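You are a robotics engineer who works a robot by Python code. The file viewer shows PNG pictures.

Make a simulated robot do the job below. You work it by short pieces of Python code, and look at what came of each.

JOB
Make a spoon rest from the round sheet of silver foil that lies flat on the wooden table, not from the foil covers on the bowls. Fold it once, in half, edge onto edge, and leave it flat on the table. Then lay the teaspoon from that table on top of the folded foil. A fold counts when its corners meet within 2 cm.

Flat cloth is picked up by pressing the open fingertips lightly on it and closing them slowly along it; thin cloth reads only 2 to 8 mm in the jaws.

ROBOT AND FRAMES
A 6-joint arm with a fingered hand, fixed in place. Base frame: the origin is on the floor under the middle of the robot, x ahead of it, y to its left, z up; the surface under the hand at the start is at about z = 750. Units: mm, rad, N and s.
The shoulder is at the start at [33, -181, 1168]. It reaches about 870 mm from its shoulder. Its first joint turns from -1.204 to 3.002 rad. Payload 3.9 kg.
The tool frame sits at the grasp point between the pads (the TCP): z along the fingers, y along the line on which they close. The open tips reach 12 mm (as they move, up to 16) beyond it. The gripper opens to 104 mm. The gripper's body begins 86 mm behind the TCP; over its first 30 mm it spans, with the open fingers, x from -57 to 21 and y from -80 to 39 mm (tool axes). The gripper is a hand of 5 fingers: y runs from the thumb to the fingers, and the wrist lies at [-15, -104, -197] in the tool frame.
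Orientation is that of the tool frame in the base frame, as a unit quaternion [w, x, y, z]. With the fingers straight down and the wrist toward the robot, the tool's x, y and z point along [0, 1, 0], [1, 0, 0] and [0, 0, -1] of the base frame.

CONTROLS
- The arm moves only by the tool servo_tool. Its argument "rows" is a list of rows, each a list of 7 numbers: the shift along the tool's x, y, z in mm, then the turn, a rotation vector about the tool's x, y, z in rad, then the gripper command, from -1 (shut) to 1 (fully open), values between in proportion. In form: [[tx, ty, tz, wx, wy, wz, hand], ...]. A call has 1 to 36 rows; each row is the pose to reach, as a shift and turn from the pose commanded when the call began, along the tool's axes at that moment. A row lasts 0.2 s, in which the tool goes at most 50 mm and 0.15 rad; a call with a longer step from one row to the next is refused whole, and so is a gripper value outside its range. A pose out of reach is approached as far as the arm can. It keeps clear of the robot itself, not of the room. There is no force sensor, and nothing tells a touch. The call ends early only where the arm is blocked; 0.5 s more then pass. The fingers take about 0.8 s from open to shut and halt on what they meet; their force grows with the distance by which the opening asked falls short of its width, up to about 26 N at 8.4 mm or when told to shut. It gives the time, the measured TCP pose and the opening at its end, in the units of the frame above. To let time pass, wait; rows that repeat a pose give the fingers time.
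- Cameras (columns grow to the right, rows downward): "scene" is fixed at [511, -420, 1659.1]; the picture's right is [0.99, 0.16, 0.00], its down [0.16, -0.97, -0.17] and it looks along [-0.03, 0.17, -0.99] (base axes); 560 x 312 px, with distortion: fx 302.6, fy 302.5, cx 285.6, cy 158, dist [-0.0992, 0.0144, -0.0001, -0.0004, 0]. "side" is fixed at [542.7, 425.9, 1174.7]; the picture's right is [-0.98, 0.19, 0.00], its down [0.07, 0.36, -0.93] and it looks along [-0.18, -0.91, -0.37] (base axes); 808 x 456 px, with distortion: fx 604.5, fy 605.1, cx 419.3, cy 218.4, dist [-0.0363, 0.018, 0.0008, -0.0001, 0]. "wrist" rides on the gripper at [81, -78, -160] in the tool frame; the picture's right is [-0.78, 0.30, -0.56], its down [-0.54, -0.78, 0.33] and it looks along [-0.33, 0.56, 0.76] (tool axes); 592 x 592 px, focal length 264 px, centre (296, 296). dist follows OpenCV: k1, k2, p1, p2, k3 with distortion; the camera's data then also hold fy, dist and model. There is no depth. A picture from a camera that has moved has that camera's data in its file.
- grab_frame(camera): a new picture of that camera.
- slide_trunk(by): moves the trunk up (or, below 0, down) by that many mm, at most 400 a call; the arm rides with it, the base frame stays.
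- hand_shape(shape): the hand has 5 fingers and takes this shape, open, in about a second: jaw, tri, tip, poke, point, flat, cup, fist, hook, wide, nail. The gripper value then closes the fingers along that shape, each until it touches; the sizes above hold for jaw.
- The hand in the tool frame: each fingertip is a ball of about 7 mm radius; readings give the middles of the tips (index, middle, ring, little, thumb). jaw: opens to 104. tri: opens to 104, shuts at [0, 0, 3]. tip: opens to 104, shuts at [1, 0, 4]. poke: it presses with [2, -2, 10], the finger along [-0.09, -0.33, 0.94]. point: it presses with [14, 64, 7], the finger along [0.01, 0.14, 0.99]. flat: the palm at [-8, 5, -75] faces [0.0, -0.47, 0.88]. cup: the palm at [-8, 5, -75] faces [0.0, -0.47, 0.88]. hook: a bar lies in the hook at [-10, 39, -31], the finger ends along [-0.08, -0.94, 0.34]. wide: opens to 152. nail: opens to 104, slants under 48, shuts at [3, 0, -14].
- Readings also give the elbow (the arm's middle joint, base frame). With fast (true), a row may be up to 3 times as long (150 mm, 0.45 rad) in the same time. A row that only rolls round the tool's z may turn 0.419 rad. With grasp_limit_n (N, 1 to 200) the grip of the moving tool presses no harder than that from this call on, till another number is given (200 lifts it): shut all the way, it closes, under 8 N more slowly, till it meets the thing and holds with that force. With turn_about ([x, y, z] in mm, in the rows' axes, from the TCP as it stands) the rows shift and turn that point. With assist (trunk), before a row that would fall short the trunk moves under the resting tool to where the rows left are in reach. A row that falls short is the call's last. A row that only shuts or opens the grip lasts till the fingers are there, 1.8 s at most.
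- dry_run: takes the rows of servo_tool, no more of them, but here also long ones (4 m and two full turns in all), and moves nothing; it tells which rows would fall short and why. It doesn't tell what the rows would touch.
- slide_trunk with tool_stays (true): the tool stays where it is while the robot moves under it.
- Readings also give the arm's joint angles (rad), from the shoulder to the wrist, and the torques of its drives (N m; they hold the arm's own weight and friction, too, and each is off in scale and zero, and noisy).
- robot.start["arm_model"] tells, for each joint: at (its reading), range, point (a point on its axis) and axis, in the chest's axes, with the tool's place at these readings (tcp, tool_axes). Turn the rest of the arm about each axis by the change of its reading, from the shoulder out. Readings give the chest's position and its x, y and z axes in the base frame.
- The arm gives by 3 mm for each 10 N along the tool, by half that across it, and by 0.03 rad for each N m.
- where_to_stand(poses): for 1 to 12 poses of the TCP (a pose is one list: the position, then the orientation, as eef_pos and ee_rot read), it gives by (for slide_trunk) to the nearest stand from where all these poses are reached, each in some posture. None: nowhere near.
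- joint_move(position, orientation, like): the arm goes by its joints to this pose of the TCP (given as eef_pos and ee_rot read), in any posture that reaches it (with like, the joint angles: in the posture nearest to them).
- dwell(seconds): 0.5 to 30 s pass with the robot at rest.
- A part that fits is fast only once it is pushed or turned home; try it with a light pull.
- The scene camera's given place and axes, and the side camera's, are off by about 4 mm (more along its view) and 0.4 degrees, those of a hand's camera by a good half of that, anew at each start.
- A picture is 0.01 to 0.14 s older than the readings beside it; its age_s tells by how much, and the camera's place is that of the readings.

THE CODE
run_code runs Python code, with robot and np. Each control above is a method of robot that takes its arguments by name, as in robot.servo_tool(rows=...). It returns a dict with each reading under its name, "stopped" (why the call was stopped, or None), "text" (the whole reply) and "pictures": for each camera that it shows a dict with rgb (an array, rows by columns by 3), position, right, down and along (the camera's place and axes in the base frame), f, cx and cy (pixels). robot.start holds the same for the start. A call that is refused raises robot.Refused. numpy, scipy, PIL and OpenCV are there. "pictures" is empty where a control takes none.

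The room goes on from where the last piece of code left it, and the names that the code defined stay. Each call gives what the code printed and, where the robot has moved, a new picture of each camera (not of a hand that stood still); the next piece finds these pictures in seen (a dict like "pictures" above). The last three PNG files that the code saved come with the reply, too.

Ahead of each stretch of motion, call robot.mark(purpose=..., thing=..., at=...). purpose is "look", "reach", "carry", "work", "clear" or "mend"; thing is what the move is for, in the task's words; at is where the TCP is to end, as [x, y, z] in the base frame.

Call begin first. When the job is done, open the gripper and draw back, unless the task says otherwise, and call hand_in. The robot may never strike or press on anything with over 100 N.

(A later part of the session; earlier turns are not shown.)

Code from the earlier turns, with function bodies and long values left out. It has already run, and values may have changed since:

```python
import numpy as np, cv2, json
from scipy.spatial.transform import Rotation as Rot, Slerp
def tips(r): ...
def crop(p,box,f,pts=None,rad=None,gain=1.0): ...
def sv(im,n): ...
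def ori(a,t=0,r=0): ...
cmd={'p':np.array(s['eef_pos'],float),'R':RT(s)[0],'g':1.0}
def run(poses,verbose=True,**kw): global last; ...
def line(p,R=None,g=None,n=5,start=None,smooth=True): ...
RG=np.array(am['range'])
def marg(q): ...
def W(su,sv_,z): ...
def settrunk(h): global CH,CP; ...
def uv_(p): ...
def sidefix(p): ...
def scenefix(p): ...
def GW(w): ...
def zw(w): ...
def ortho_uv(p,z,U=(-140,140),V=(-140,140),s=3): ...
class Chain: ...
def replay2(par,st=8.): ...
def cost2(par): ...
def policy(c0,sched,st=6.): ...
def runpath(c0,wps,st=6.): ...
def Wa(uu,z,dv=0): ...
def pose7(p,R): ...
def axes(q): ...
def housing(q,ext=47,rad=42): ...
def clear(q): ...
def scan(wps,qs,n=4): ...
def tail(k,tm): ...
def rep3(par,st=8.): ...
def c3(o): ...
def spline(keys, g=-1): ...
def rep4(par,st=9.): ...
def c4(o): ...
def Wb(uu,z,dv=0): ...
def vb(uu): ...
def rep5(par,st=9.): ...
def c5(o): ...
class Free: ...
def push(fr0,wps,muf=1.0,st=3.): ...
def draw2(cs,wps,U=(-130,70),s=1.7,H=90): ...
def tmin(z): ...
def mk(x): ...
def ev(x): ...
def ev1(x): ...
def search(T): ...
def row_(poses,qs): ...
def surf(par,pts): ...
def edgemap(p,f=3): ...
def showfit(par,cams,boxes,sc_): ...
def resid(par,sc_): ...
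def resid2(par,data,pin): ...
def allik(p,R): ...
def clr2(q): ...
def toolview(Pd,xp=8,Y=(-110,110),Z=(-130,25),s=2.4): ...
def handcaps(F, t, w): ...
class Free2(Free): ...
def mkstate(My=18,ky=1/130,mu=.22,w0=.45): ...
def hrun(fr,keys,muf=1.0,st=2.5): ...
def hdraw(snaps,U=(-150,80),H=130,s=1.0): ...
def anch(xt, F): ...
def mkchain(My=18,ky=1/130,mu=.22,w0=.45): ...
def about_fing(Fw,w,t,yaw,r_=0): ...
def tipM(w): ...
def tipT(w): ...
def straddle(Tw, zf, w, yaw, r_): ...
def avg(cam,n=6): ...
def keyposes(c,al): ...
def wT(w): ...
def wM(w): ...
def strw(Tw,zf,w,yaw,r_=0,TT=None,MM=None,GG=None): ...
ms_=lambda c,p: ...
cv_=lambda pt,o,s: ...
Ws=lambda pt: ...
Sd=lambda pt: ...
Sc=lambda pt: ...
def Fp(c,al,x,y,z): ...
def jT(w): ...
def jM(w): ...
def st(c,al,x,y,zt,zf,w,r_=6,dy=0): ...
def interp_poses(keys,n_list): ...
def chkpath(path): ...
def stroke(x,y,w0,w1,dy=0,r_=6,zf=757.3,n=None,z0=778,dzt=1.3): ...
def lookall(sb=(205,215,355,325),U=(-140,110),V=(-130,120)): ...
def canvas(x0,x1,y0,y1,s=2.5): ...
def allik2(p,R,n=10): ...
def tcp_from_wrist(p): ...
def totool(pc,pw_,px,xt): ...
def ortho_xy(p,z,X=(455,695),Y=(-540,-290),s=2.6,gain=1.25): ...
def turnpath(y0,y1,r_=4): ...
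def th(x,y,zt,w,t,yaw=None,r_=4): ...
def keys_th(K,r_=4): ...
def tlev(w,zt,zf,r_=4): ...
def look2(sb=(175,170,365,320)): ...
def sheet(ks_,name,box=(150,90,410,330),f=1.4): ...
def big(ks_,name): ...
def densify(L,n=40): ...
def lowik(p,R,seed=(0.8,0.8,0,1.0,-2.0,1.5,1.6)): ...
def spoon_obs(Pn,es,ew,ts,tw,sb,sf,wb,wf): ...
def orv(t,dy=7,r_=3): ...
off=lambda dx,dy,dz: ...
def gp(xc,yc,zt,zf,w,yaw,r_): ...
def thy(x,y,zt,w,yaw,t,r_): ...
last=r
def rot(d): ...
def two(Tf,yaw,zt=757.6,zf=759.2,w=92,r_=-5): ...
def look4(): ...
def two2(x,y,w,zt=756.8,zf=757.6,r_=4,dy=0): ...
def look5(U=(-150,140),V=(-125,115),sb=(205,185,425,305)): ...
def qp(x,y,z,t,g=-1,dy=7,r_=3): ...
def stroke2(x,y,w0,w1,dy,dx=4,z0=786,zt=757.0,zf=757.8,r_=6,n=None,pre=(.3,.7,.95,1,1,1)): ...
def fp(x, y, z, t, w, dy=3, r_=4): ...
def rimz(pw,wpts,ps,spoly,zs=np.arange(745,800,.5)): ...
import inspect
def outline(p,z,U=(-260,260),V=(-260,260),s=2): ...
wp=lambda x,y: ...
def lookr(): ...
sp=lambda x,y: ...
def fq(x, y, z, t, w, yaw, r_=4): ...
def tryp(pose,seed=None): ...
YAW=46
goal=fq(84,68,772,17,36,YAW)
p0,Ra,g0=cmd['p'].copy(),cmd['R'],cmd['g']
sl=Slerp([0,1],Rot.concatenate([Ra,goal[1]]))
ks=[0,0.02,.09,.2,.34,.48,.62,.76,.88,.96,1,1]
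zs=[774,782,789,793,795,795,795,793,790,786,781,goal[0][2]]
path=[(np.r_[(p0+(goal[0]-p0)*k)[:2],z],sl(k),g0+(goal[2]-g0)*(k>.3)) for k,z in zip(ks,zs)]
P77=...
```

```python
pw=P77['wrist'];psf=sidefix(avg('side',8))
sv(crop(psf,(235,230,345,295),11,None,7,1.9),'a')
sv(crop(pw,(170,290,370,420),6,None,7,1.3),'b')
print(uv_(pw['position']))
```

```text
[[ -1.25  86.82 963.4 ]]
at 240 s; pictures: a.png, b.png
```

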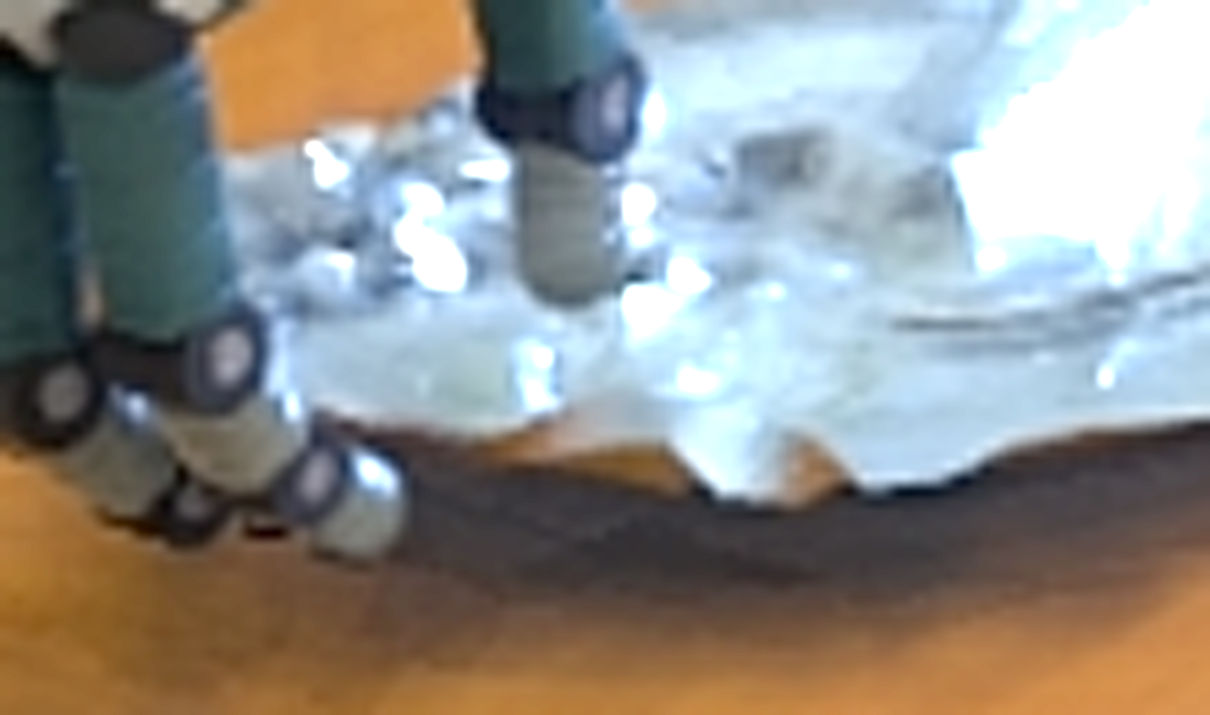

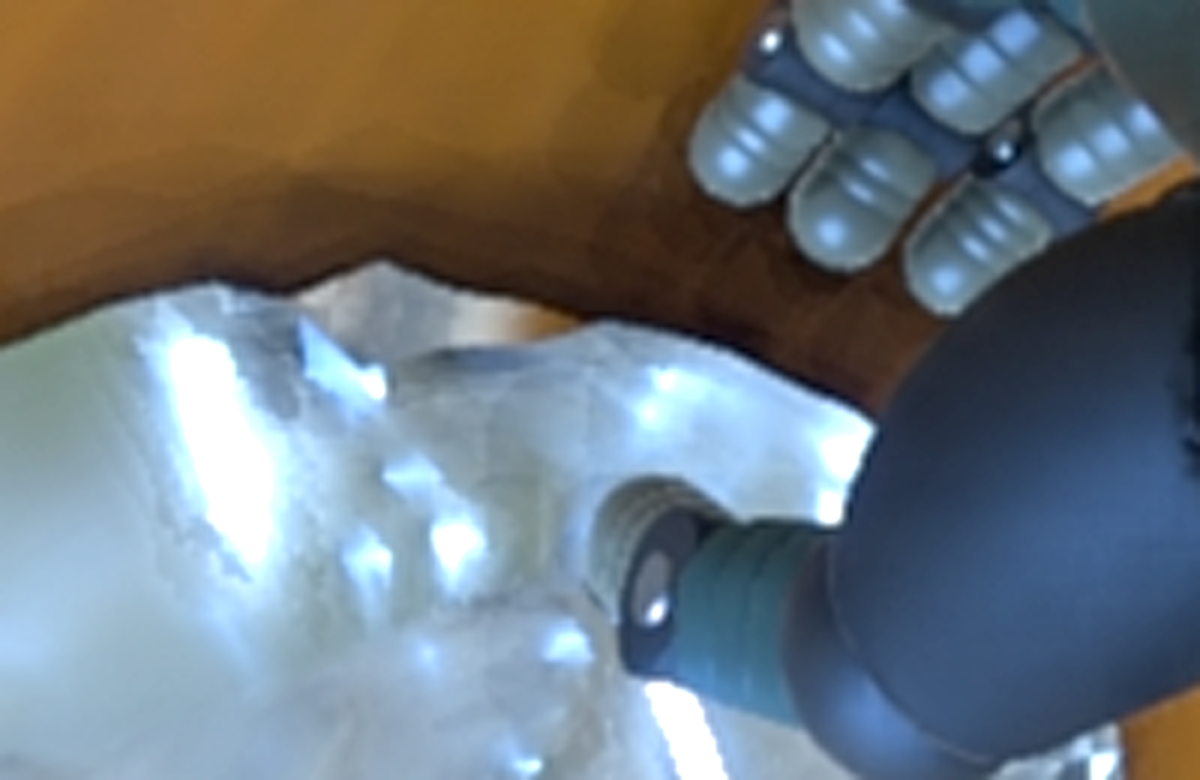

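```python
sp=lambda x,y:(235+x/11-.5,230+y/11-.5);wp=lambda x,y:(170+x/6-.5,290+y/6-.5)
poly=[sp(*q) for q in [(1200,420),(1050,440),(950,482),(860,490),(790,505),(720,497),(690,492),(560,470),(480,462),(400,432),(320,415),(230,385),(150,350),(150,150),(480,70),(640,0),(1200,0)]]
rimz(pw,[wp(*q) for q in [(0,345),(215,283),(385,260),(500,295),(600,322),(680,333),(750,358),(820,395),(875,422)]],psf,poly)
print(np.round(uv_(tips(last)),1))
```

```text
[[-12.0, 81.0, 772.0, 'in']] 16.0
[[11.0, 79.0, 768.0, 'in']] 19.5
[[30.0, 75.0, 766.0, 'in']] 20.3
[[43.0, 66.0, 766.0, 'in']] 20.4
[[54.0, 58.0, 766.0, 'in']] 19.5
[[63.0, 53.0, 766.0, 'in']] 18.0
[[71.0, 47.0, 768.0, 'in']] 16.5
[[79.0, 39.0, 766.0, 'in']] 15.2
[[86.0, 32.0, 766.0, 'in']] 14.1
[[ 76.8  73.5 772.3]
 [ 88.1  61.3 771.6]
 [101.1  48.7 773.4]
 [115.1  41.1 783.3]
 [ 45.2  36.3 786.9]]
at 240 s; pictures: none, as the robot has not moved
```

```python
def ns(n,s,ang=42): return rot(ang)@np.array([n,s])
def tons(P,ang=42): 
    P=np.atleast_2d(P);return np.c_[P[:,:2]@rot(ang),P[:,2:]]
def fn(n,s,z,t,w,yaw=46,r_=5):
    x,y=ns(n,s);return fq(x,y,z,t,w,yaw,r_)
path=[fn(105,-7,767,15.5,36),fn(101,-9,760.5,14,36),fn(96,-10,758.2,13,36),fn(90,-10,758,13,36),fn(84,-10,758,13,36),fn(78,-10,758,13,36),fn(73,-10,758,13,36)]
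if chkpath(path):
    robot.mark(purpose='reach',thing='back rim of the foil',at=path[-1][0].tolist())
    r=run(path)
    print(np.round(tons(uv_(tips(r))),1))
    P78={c:avg(c,4) for c in ('side','wrist','scene')};T=tips(last)
    sv(crop(sidefix(P78['side']),(215,205,405,295),6,T,7,1.7),'a')
    sv(crop(P78['wrist'],(130,270,400,520),4,T,7,1.3),'b')
```

```text
7 step 9 0.031 clear [179.0, 164.0, 164.0, 164.0] every row is in reach
t 241.3 stopped None pos [ 581.3 -423.1  766.4] err [ 1.91 -0.44  0.67] roterr(deg) [ 0.32 -0.32  0.05] w 37.4
 tips tool [[5.8, 24.7, 4.2], [-10.8, 25.1, 3.6], [-28.7, 25.6, 0.2], [-42.9, 27.8, -11.9], [-0.4, -25.8, 3.7]]
 tips world [[593.1, -402.1, 757.4], [605.1, -413.4, 756.5], [618.8, -425.4, 758.2], [632.9, -432.7, 768.3], [563.3, -441.9, 768.4]]
 q [1.056, 0.607, 0.0, 0.471, -2.367, 1.484, 1.806] tau [14.98, 6.27, -0.38, 4.7, 0.7, -0.14, -0.15]
[[ 75.   -3.6 757.4]
 [ 75.2 -20.2 756.5]
 [ 76.1 -38.3 758.2]
 [ 80.6 -53.5 768.3]
 [ 25.7  -9.8 768.4]]
at 241 s; pictures: scene, wrist, side, a.png, b.png
```

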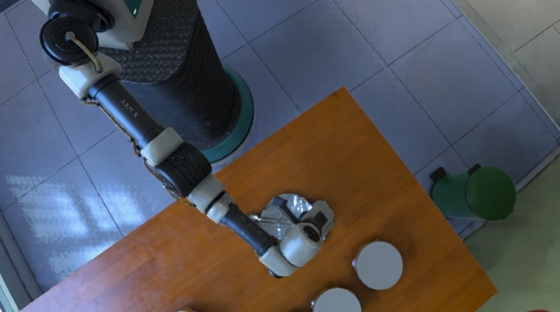

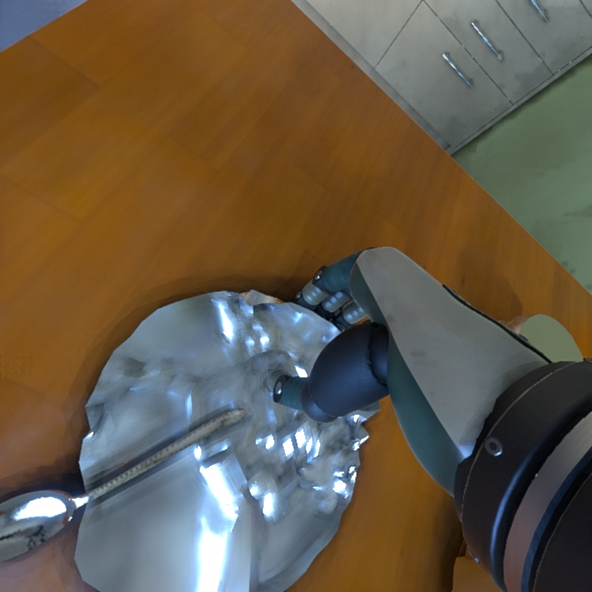

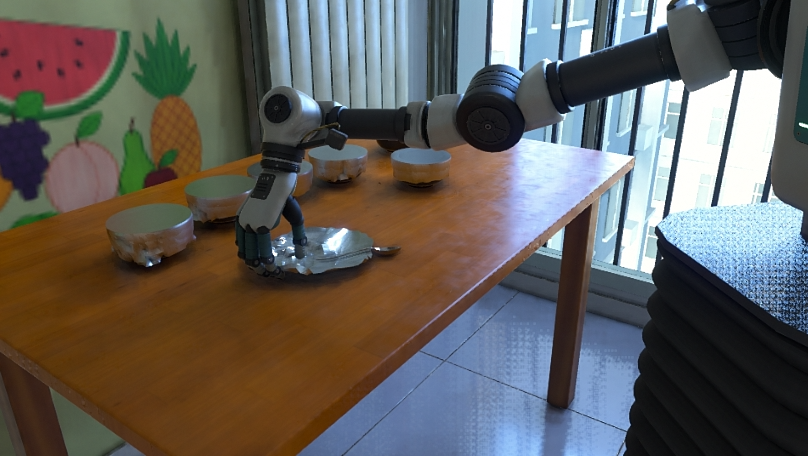

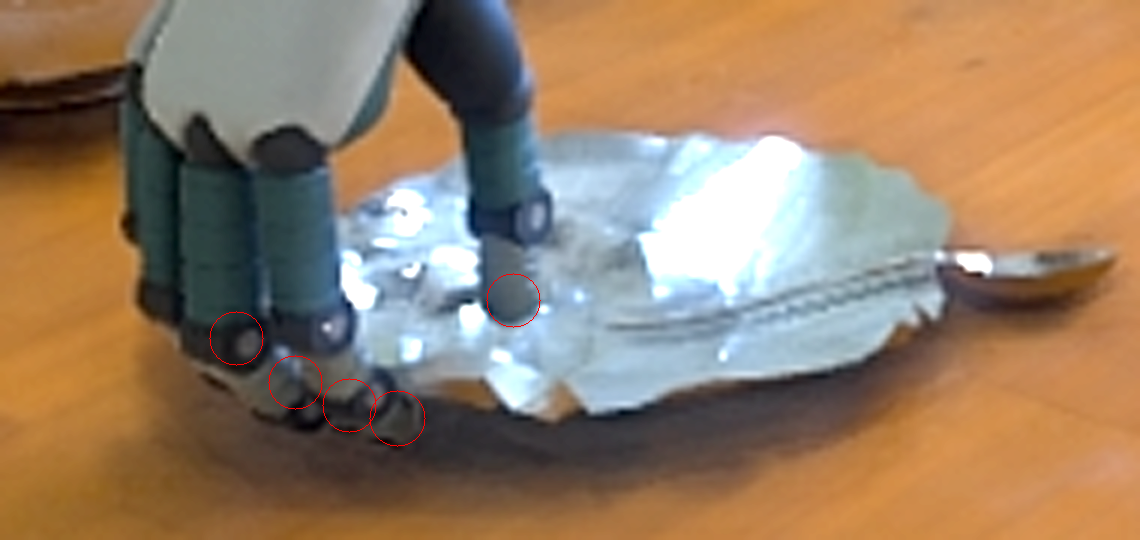

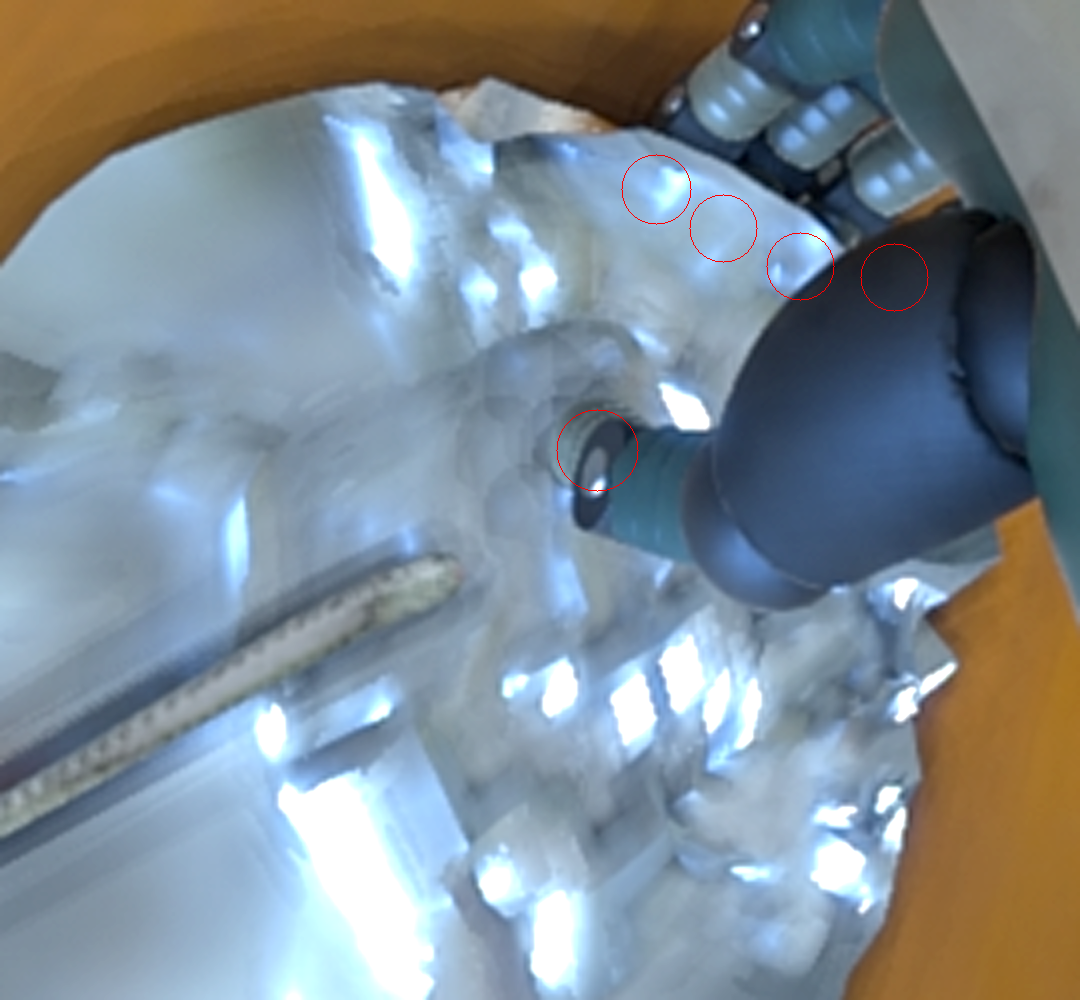

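```python
path=[fn(69,-10,758.3,13,36),fn(65,-10,758.8,13,36),fn(63,-10,764,13.5,32),fn(61,-10,772,14,26),fn(58,-10,780,14,19),fn(57,-10,782,14,14)]
def lookf(wb=(100,240,420,560),sb=(205,175,425,300)):
    Pn={c:avg(c,3) for c in ('side','wrist','scene')};T=tips(last)
    print(np.round(tons(uv_(T)),1).tolist())
    sv(crop(sidefix(Pn['side']),sb,5,T,7,1.6),'a')
    sv(crop(Pn['wrist'],wb,3,T,7,1.3),'b');return Pn
if chkpath(path):
    robot.mark(purpose='reach',thing='back rim of the foil',at=path[-1][0].tolist())
    r=run(path,grasp_limit_n=12)
    P79=lookf()
```

```text
6 step 8 0.009 clear [164.0, 179.0, 184.0] every row is in reach
t 243.0 stopped None pos [ 574.8 -427.8  789.9] err [-1.01 -1.43  2.42] roterr(deg) [ 0.26 -0.2   0.05] w 16.7
 tips tool [[6.4, 13.3, 2.7], [-11.2, 14.0, 3.4], [-27.6, 10.9, 0.4], [-43.4, 12.8, -12.2], [1.3, -10.0, 0.9]]
 tips world [[578.7, -414.3, 784.7], [591.3, -426.3, 782.3], [601.5, -439.7, 784.6], [616.7, -448.2, 795.0], [566.9, -434.0, 791.5]]
 q [1.038, 0.63, 0.0, 0.572, -2.368, 1.56, 1.862] tau [17.61, 5.45, -0.33, 6.98, 1.43, -0.17, -0.12]
[[56.2, -1.7, 784.7], [56.4, -19.2, 782.3], [53.7, -35.8, 784.6], [58.2, -52.6, 795.0], [33.9, -6.9, 791.5]]
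at 244 s; pictures: scene, wrist, side, a.png, b.png
```

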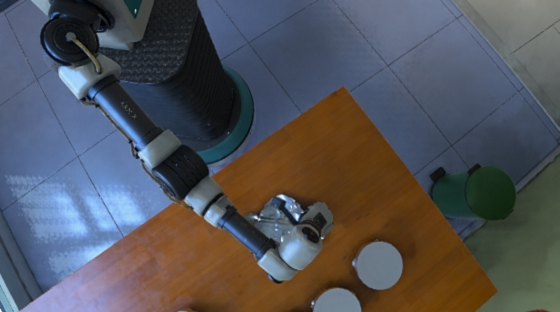

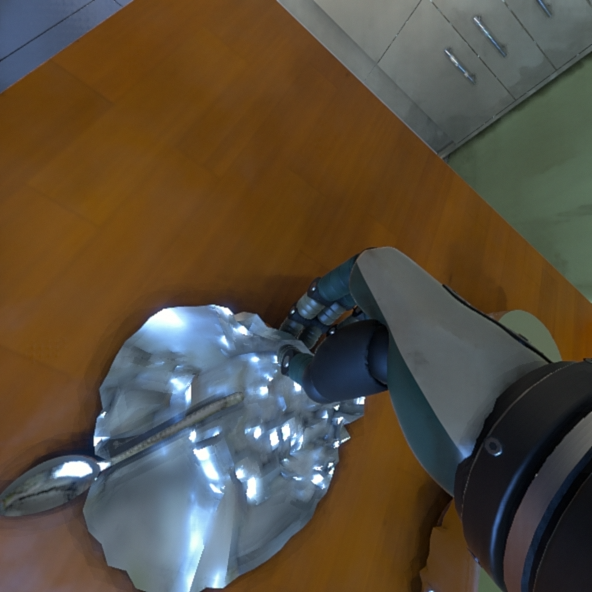

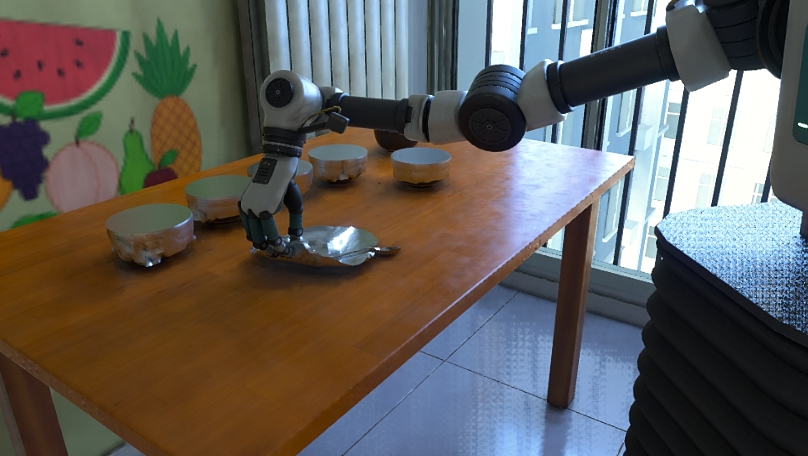

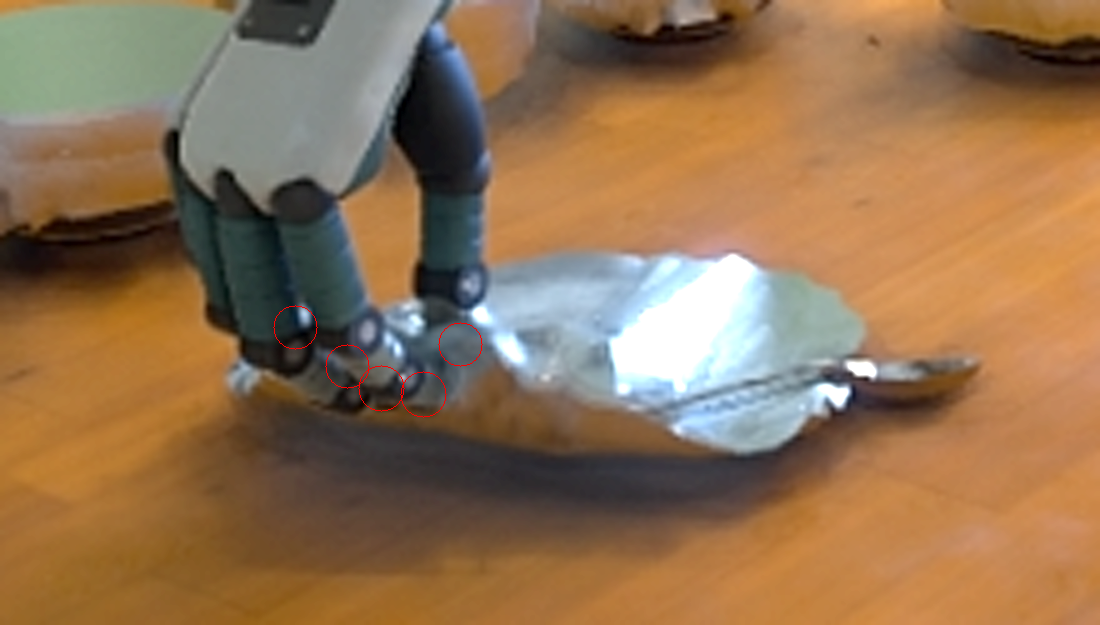

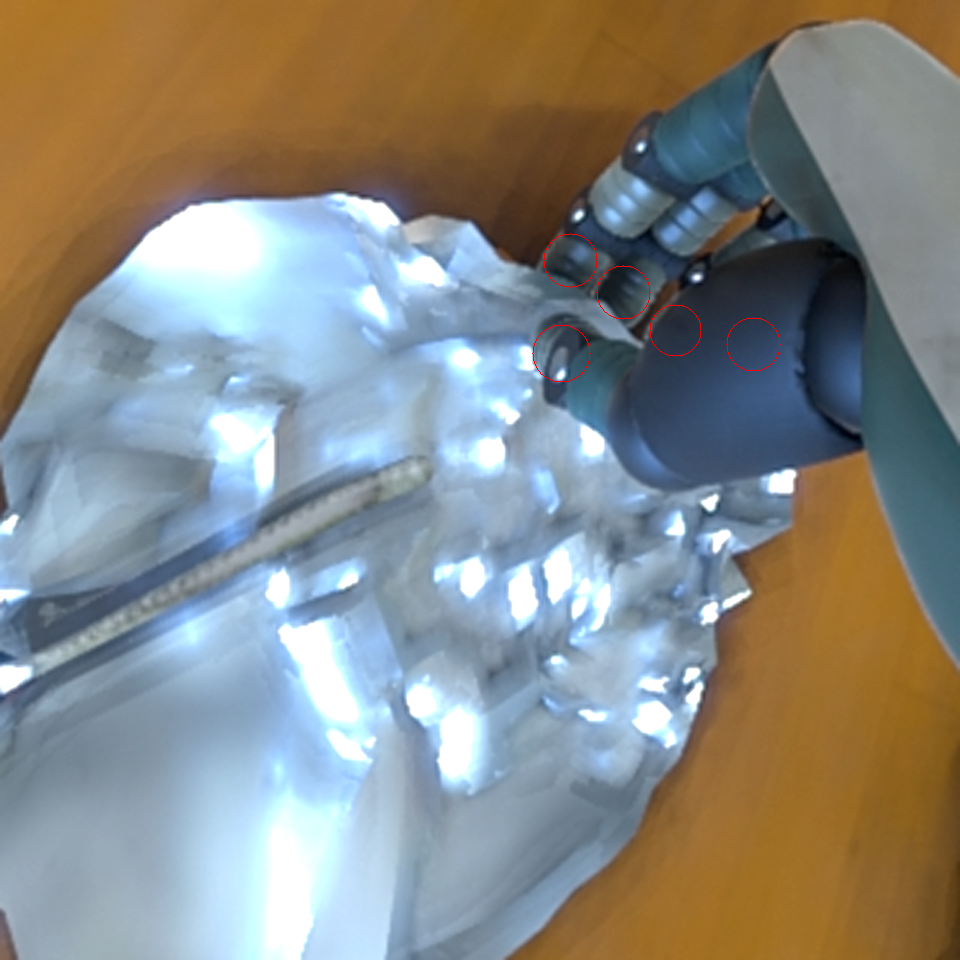

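```python
pw=avg('wrist',6);psf=sidefix(avg('side',12));T=tips(last)
sv(crop(psf,(245,220,345,280),12,None,7,1.9),'a')
sv(crop(pw,(225,290,345,390),10,None,7,1.3),'b')
sv(crop(psf,(245,220,345,280),12,T,7,1.9),'c')
print(tons(uv_(pw['position'])))
```

```text
[[  7.53  58.3  968.5 ]]
at 244 s; pictures: a.png, b.png, c.png
```

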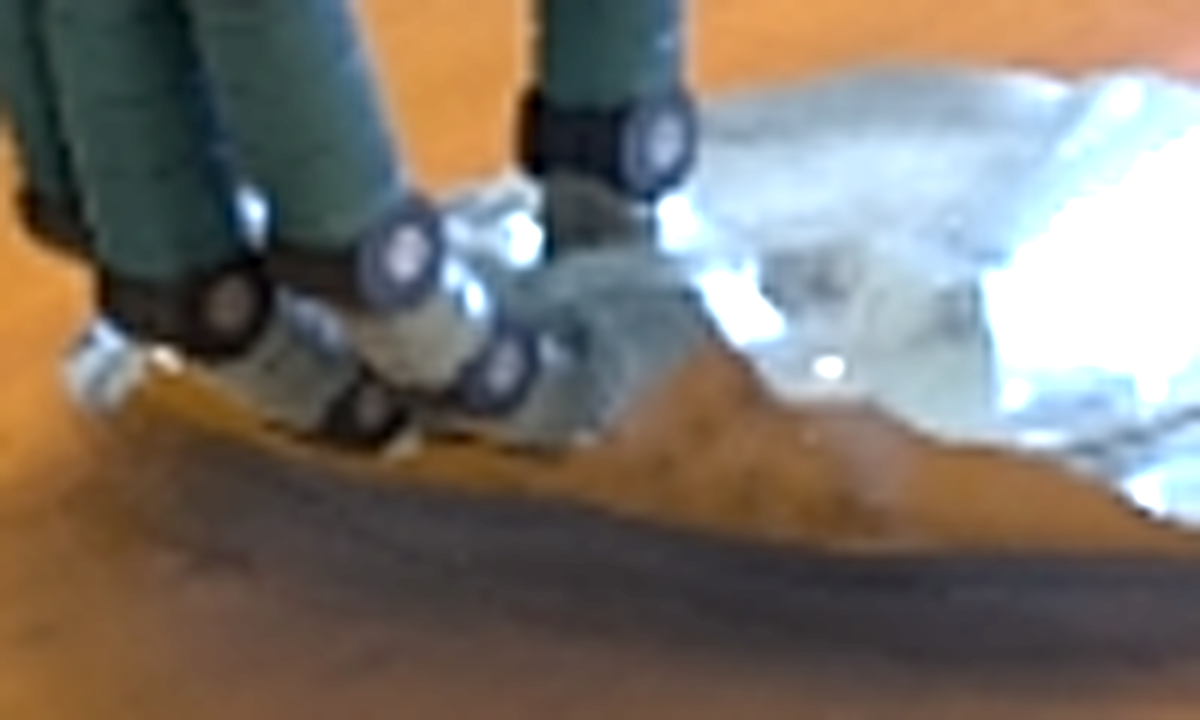

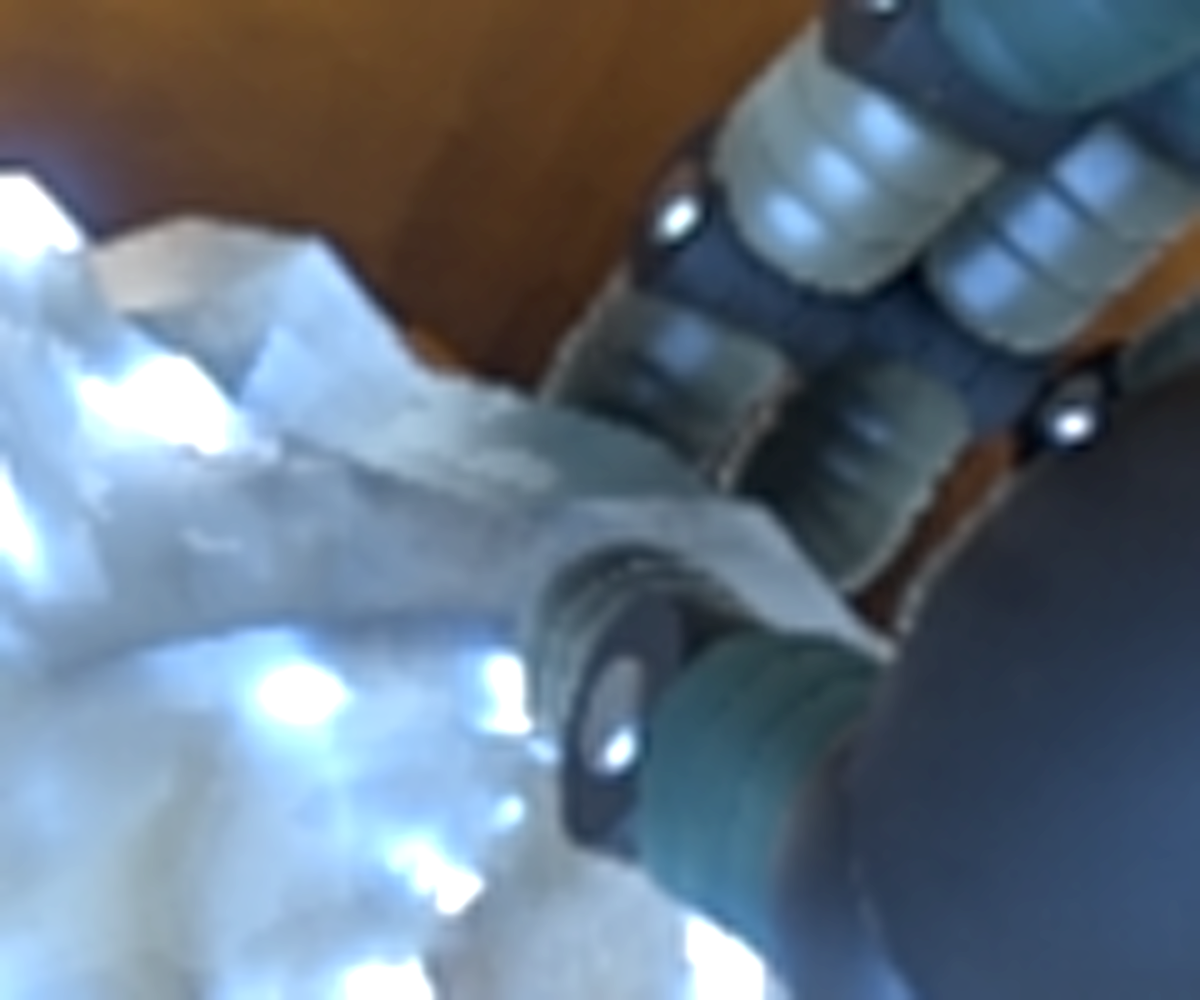

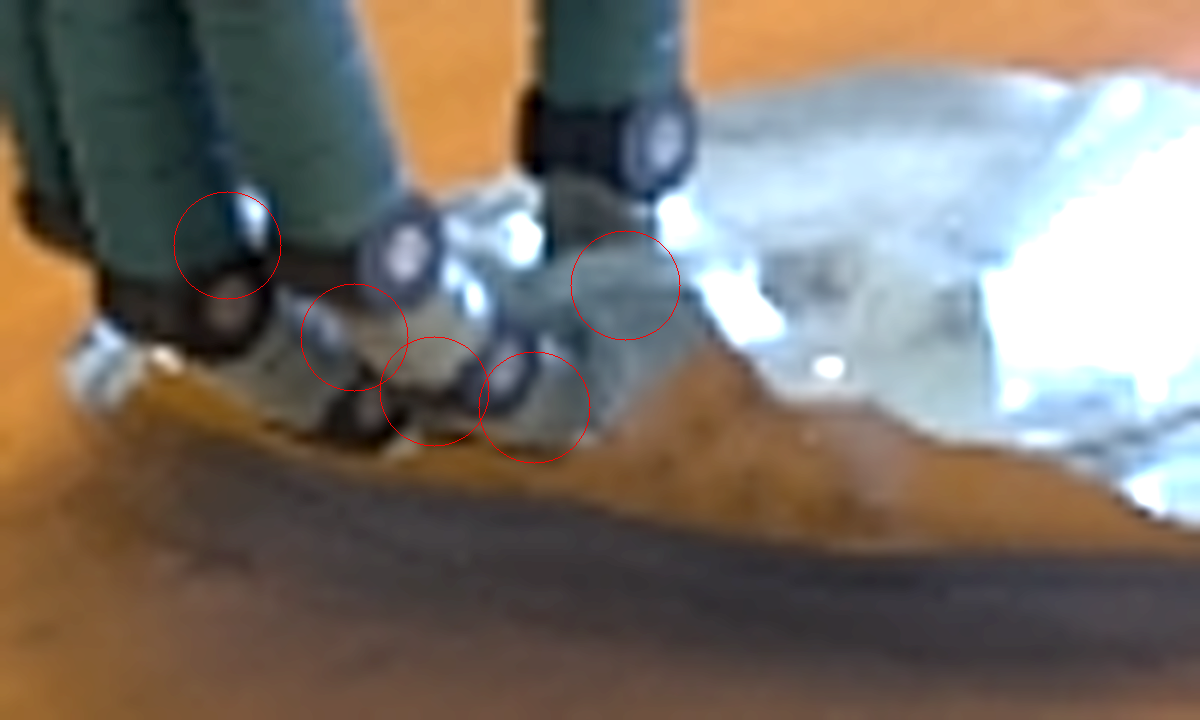

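```python
robot.mark(purpose='reach',thing='back rim of the foil',at=cmd['p'].tolist())
r=run([(cmd['p'],cmd['R'],-1.0)],grasp_limit_n=12)
def lookg(U=(-150,140),V=(-135,115),z=757,sb=(205,160,425,300)):
    Pn={c:avg(c,3) for c in ('side','wrist','scene')};T=tips(last)
    print(np.round(tons(uv_(T)),1).tolist())
    sv(crop(sidefix(Pn['side']),sb,5,None,7,1.6),'a')
    sv(np.hstack([ortho_uv(Pn['wrist'],z,U,V,2.4),ortho_uv(scenefix(Pn['scene']),z,U,V,2.4)]),'b');return Pn
P80=lookg()
```

```text
t 244.7 stopped None pos [ 575.2 -428.1  789.9] err [-0.61 -1.73  2.42] roterr(deg) [ 0.26 -0.2   0.05] w 0.1
 tips tool [[6.7, 5.1, 4.3], [-11.5, 2.1, 4.6], [-28.2, 0.6, -0.2], [-41.3, 1.8, -11.7], [0.5, -7.3, 4.5]]
 tips world [[573.0, -420.3, 785.1], [583.7, -435.3, 784.0], [595.5, -447.6, 787.5], [608.1, -454.7, 797.3], [568.9, -433.3, 787.3]]
 q [1.04, 0.63, 0.0, 0.569, -2.37, 1.559, 1.859] tau [17.19, 6.06, -0.26, 6.91, 1.5, -0.09, -0.09]
[[47.9, -1.8, 785.1], [44.6, -19.9, 784.0], [43.9, -36.9, 787.5], [47.5, -51.0, 797.3], [35.7, -7.9, 787.3]]
at 245 s; pictures: scene, wrist, side, a.png, b.png
```

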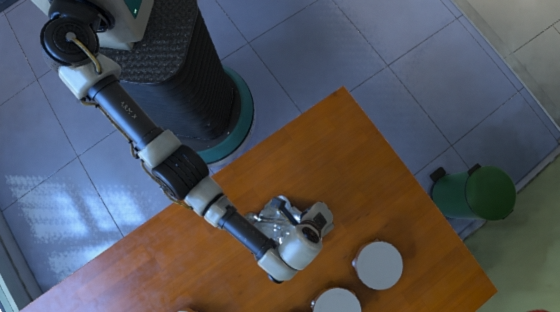

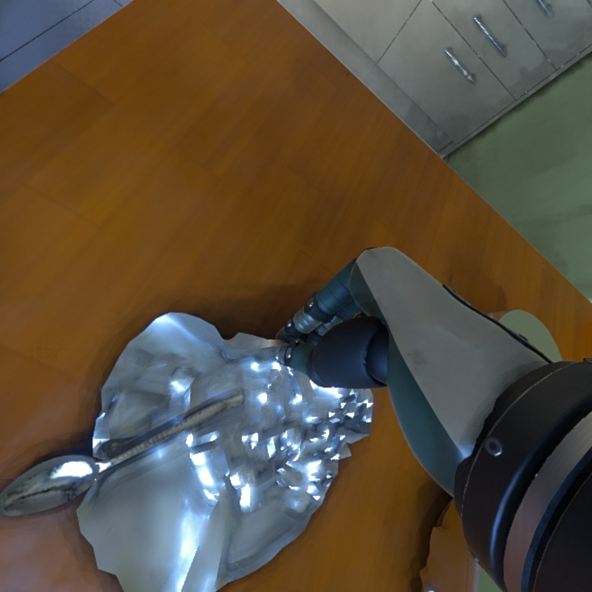

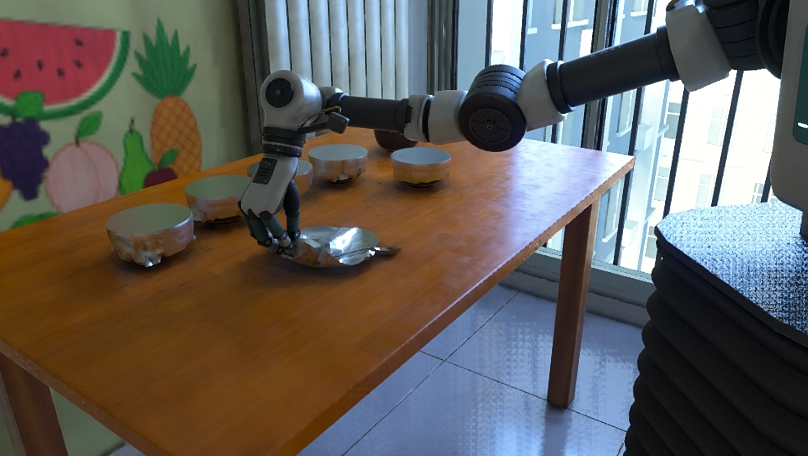

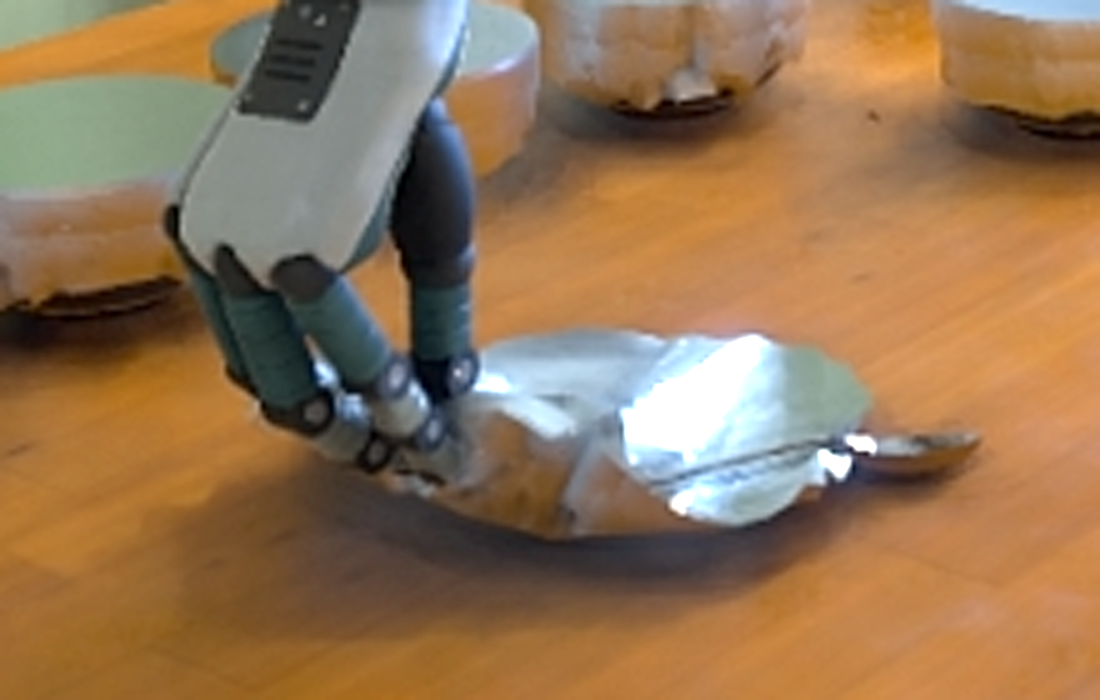

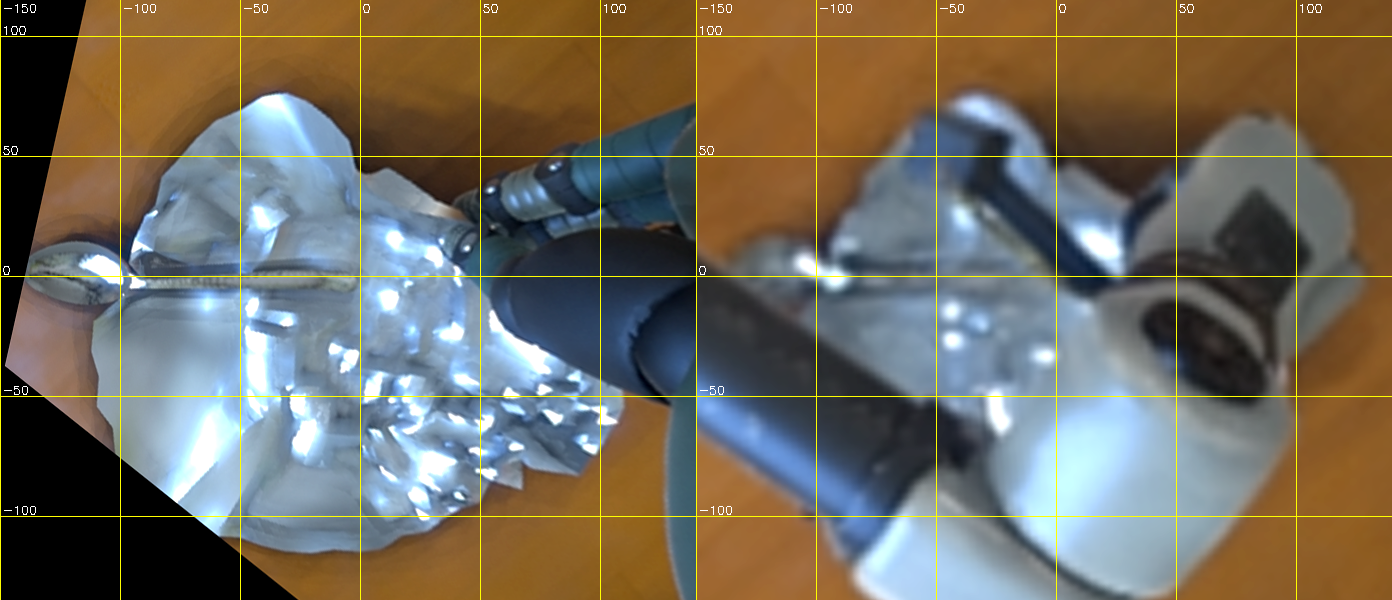

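```python
def qn(x,y,z,t,yaw,r_=5,g=-1.0):
    R=ori(yaw,t,r_);return (W(x,y,z)-R.apply([0,0,4])-np.array([-1.0,-0.8,2.2]),R,g)
print(np.round(uv_(cmd['p']+cmd['R'].apply([0,0,4])+np.array([-1.0,-0.8,2.2])),1))
goal=qn(87,22,781,14,33)
path=line(goal[0],goal[1],-1.0,n=8)
print([np.round(lowik(p,R)[0],2).tolist() for p,R,g in path[-1:]])
if chkpath(path):
    robot.mark(purpose='work',thing='foil sheet',at=path[-1][0].tolist())
    r=run(path)
    P81=lookg(sb=(185,160,425,300))
```

```text
[[ 37.2  23.4 785.8]]
[[1.34, 0.56, 0.0, 0.07, -2.53, 1.24, 1.91]]
8 step 9 0.042 clear [186.0, 185.0, -99.0, -99.0] would fall short: row 6, 7, 8 (row 6: joint 3 at its end (1 is at the shoulder); short by 9.0 mm and 0.035 rad; the last pose is in reach with the trunk moved by -100.0 mm; with assist the robot looks for a place from which the rows are in reach)
at 245 s; pictures: scene, wrist, side
```

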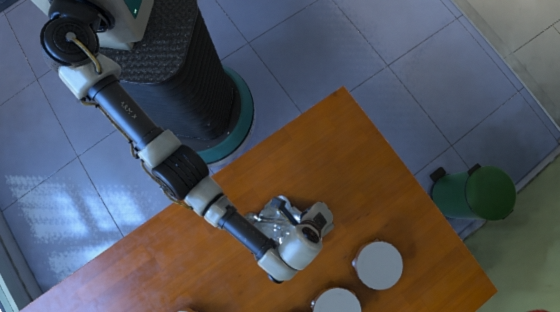

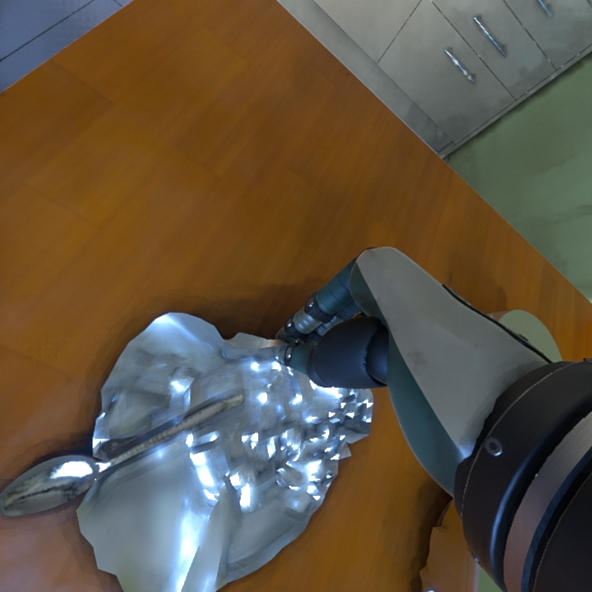

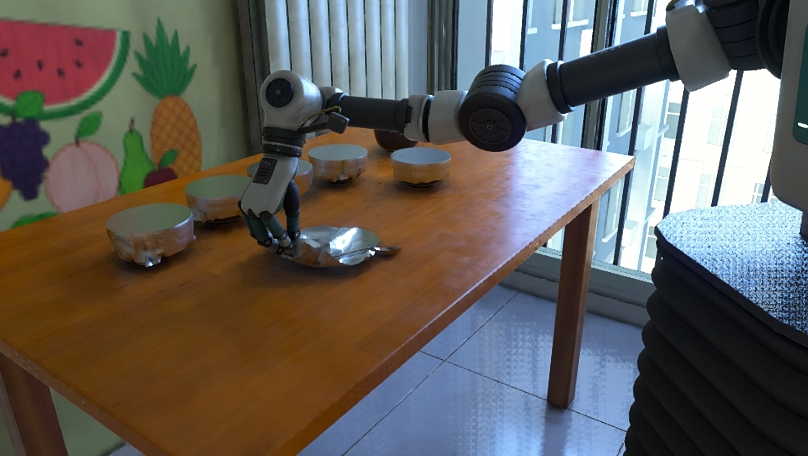

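```python
def arcpt(al,rad,cx=0,cy=0,ang=28,s0=-22,z0=752):
    n=rad*np.cos(np.radians(al));z=z0+rad*np.sin(np.radians(al));x,y=ns(n,s0,ang);return cx+x,cy+y,z
for tr in (-24,-70):
  settrunk(tr)
  for yaw in (33,):
    for al,rad in [(18,93),(40,90),(60,87),(90,82),(120,78),(150,76),(168,76)]:
        x,y,z=arcpt(al,rad)
        ok=[]
        for t in range(-35,26,5):
            p,R,g=qn(x,y,z,t,yaw);q,e=lowik(p,R)
            ok.append(('%d'%t) if e<1 and min(clr2(q))>15 and q[3]>.2 else '.')
        print(tr,yaw,al,np.round([x,y,z]).tolist(),' '.join(ok))
settrunk(-24)
```

```text
-24 33 18 [88.0, 22.0, 781.0] -35 -30 -25 -20 -15 -10 -5 0 . . . . .
-24 33 40 [71.0, 13.0, 810.0] -35 -30 -25 -20 -15 -10 -5 0 5 10 15 . .
-24 33 60 [49.0, 1.0, 827.0] -35 -30 -25 -20 -15 -10 -5 0 5 10 15 20 .
-24 33 90 [10.0, -19.0, 834.0] -35 -30 -25 -20 -15 -10 -5 0 5 10 15 20 25
-24 33 120 [-24.0, -38.0, 820.0] -35 -30 -25 -20 -15 -10 -5 0 5 10 15 20 25
-24 33 150 [-48.0, -50.0, 790.0] -35 -30 -25 -20 -15 -10 -5 0 5 10 15 20 25
-24 33 168 [-55.0, -54.0, 768.0] -35 -30 -25 -20 -15 -10 -5 0 5 10 15 20 25
-70 33 18 [88.0, 22.0, 781.0] -35 -30 -25 -20 -15 -10 -5 0 5 10 15 . .
-70 33 40 [71.0, 13.0, 810.0] -35 -30 -25 -20 -15 -10 -5 0 5 10 15 20 25
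-70 33 60 [49.0, 1.0, 827.0] -35 -30 -25 -20 -15 -10 -5 0 5 10 15 20 25
-70 33 90 [10.0, -19.0, 834.0] -35 -30 -25 -20 -15 -10 -5 0 5 10 15 20 25
-70 33 120 [-24.0, -38.0, 820.0] -35 -30 -25 -20 -15 -10 -5 0 5 10 15 20 25
-70 33 150 [-48.0, -50.0, 790.0] -35 -30 -25 -20 -15 -10 -5 0 5 10 15 20 25
-70 33 168 [-55.0, -54.0, 768.0] -35 -30 -25 -20 -15 -10 -5 0 5 10 15 20 25
at 245 s; pictures: none, as the robot has not moved
```

```python
goal=qn(86,22,782,-1,33)
path=line(goal[0],goal[1],-1.0,n=8)
print([np.round(lowik(p,R)[0],2).tolist() for p,R,g in path[-1:]])
if chkpath(path):
    robot.mark(purpose='work',thing='foil sheet',at=path[-1][0].tolist())
    r=run(path)
    P81=lookg(sb=(185,160,425,300))
```

```text
[[1.09, 0.62, 0.0, 0.34, -2.13, 1.27, 1.84]]
8 step 9 0.064 clear [184.0, 169.0, 149.0, 147.0] every row is in reach
t 247.4 stopped None pos [ 623.7 -427.   785.1] err [-0.09 -1.9   1.32] roterr(deg) [ 0.25  0.1  -0.07] w 0.1
 tips tool [[5.4, 3.3, 5.0], [-11.5, 2.1, 4.6], [-27.4, -1.1, -0.7], [-41.3, 1.8, -11.7], [-1.3, -5.4, 3.8]]
 tips world [[623.4, -420.3, 780.7], [631.5, -435.1, 779.5], [637.7, -450.5, 783.3], [648.0, -461.5, 793.0], [619.7, -430.7, 781.1]]
 q [1.066, 0.627, 0.0, 0.382, -2.124, 1.279, 1.869] tau [17.2, 5.55, -0.38, 7.69, 1.63, -0.1, -0.05]
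[[82.9, -38.0, 780.7], [78.0, -54.2, 779.5], [71.1, -69.3, 783.3], [70.4, -84.4, 793.0], [72.9, -42.6, 781.1]]
at 248 s; pictures: scene, wrist, side, a.png, b.png
```

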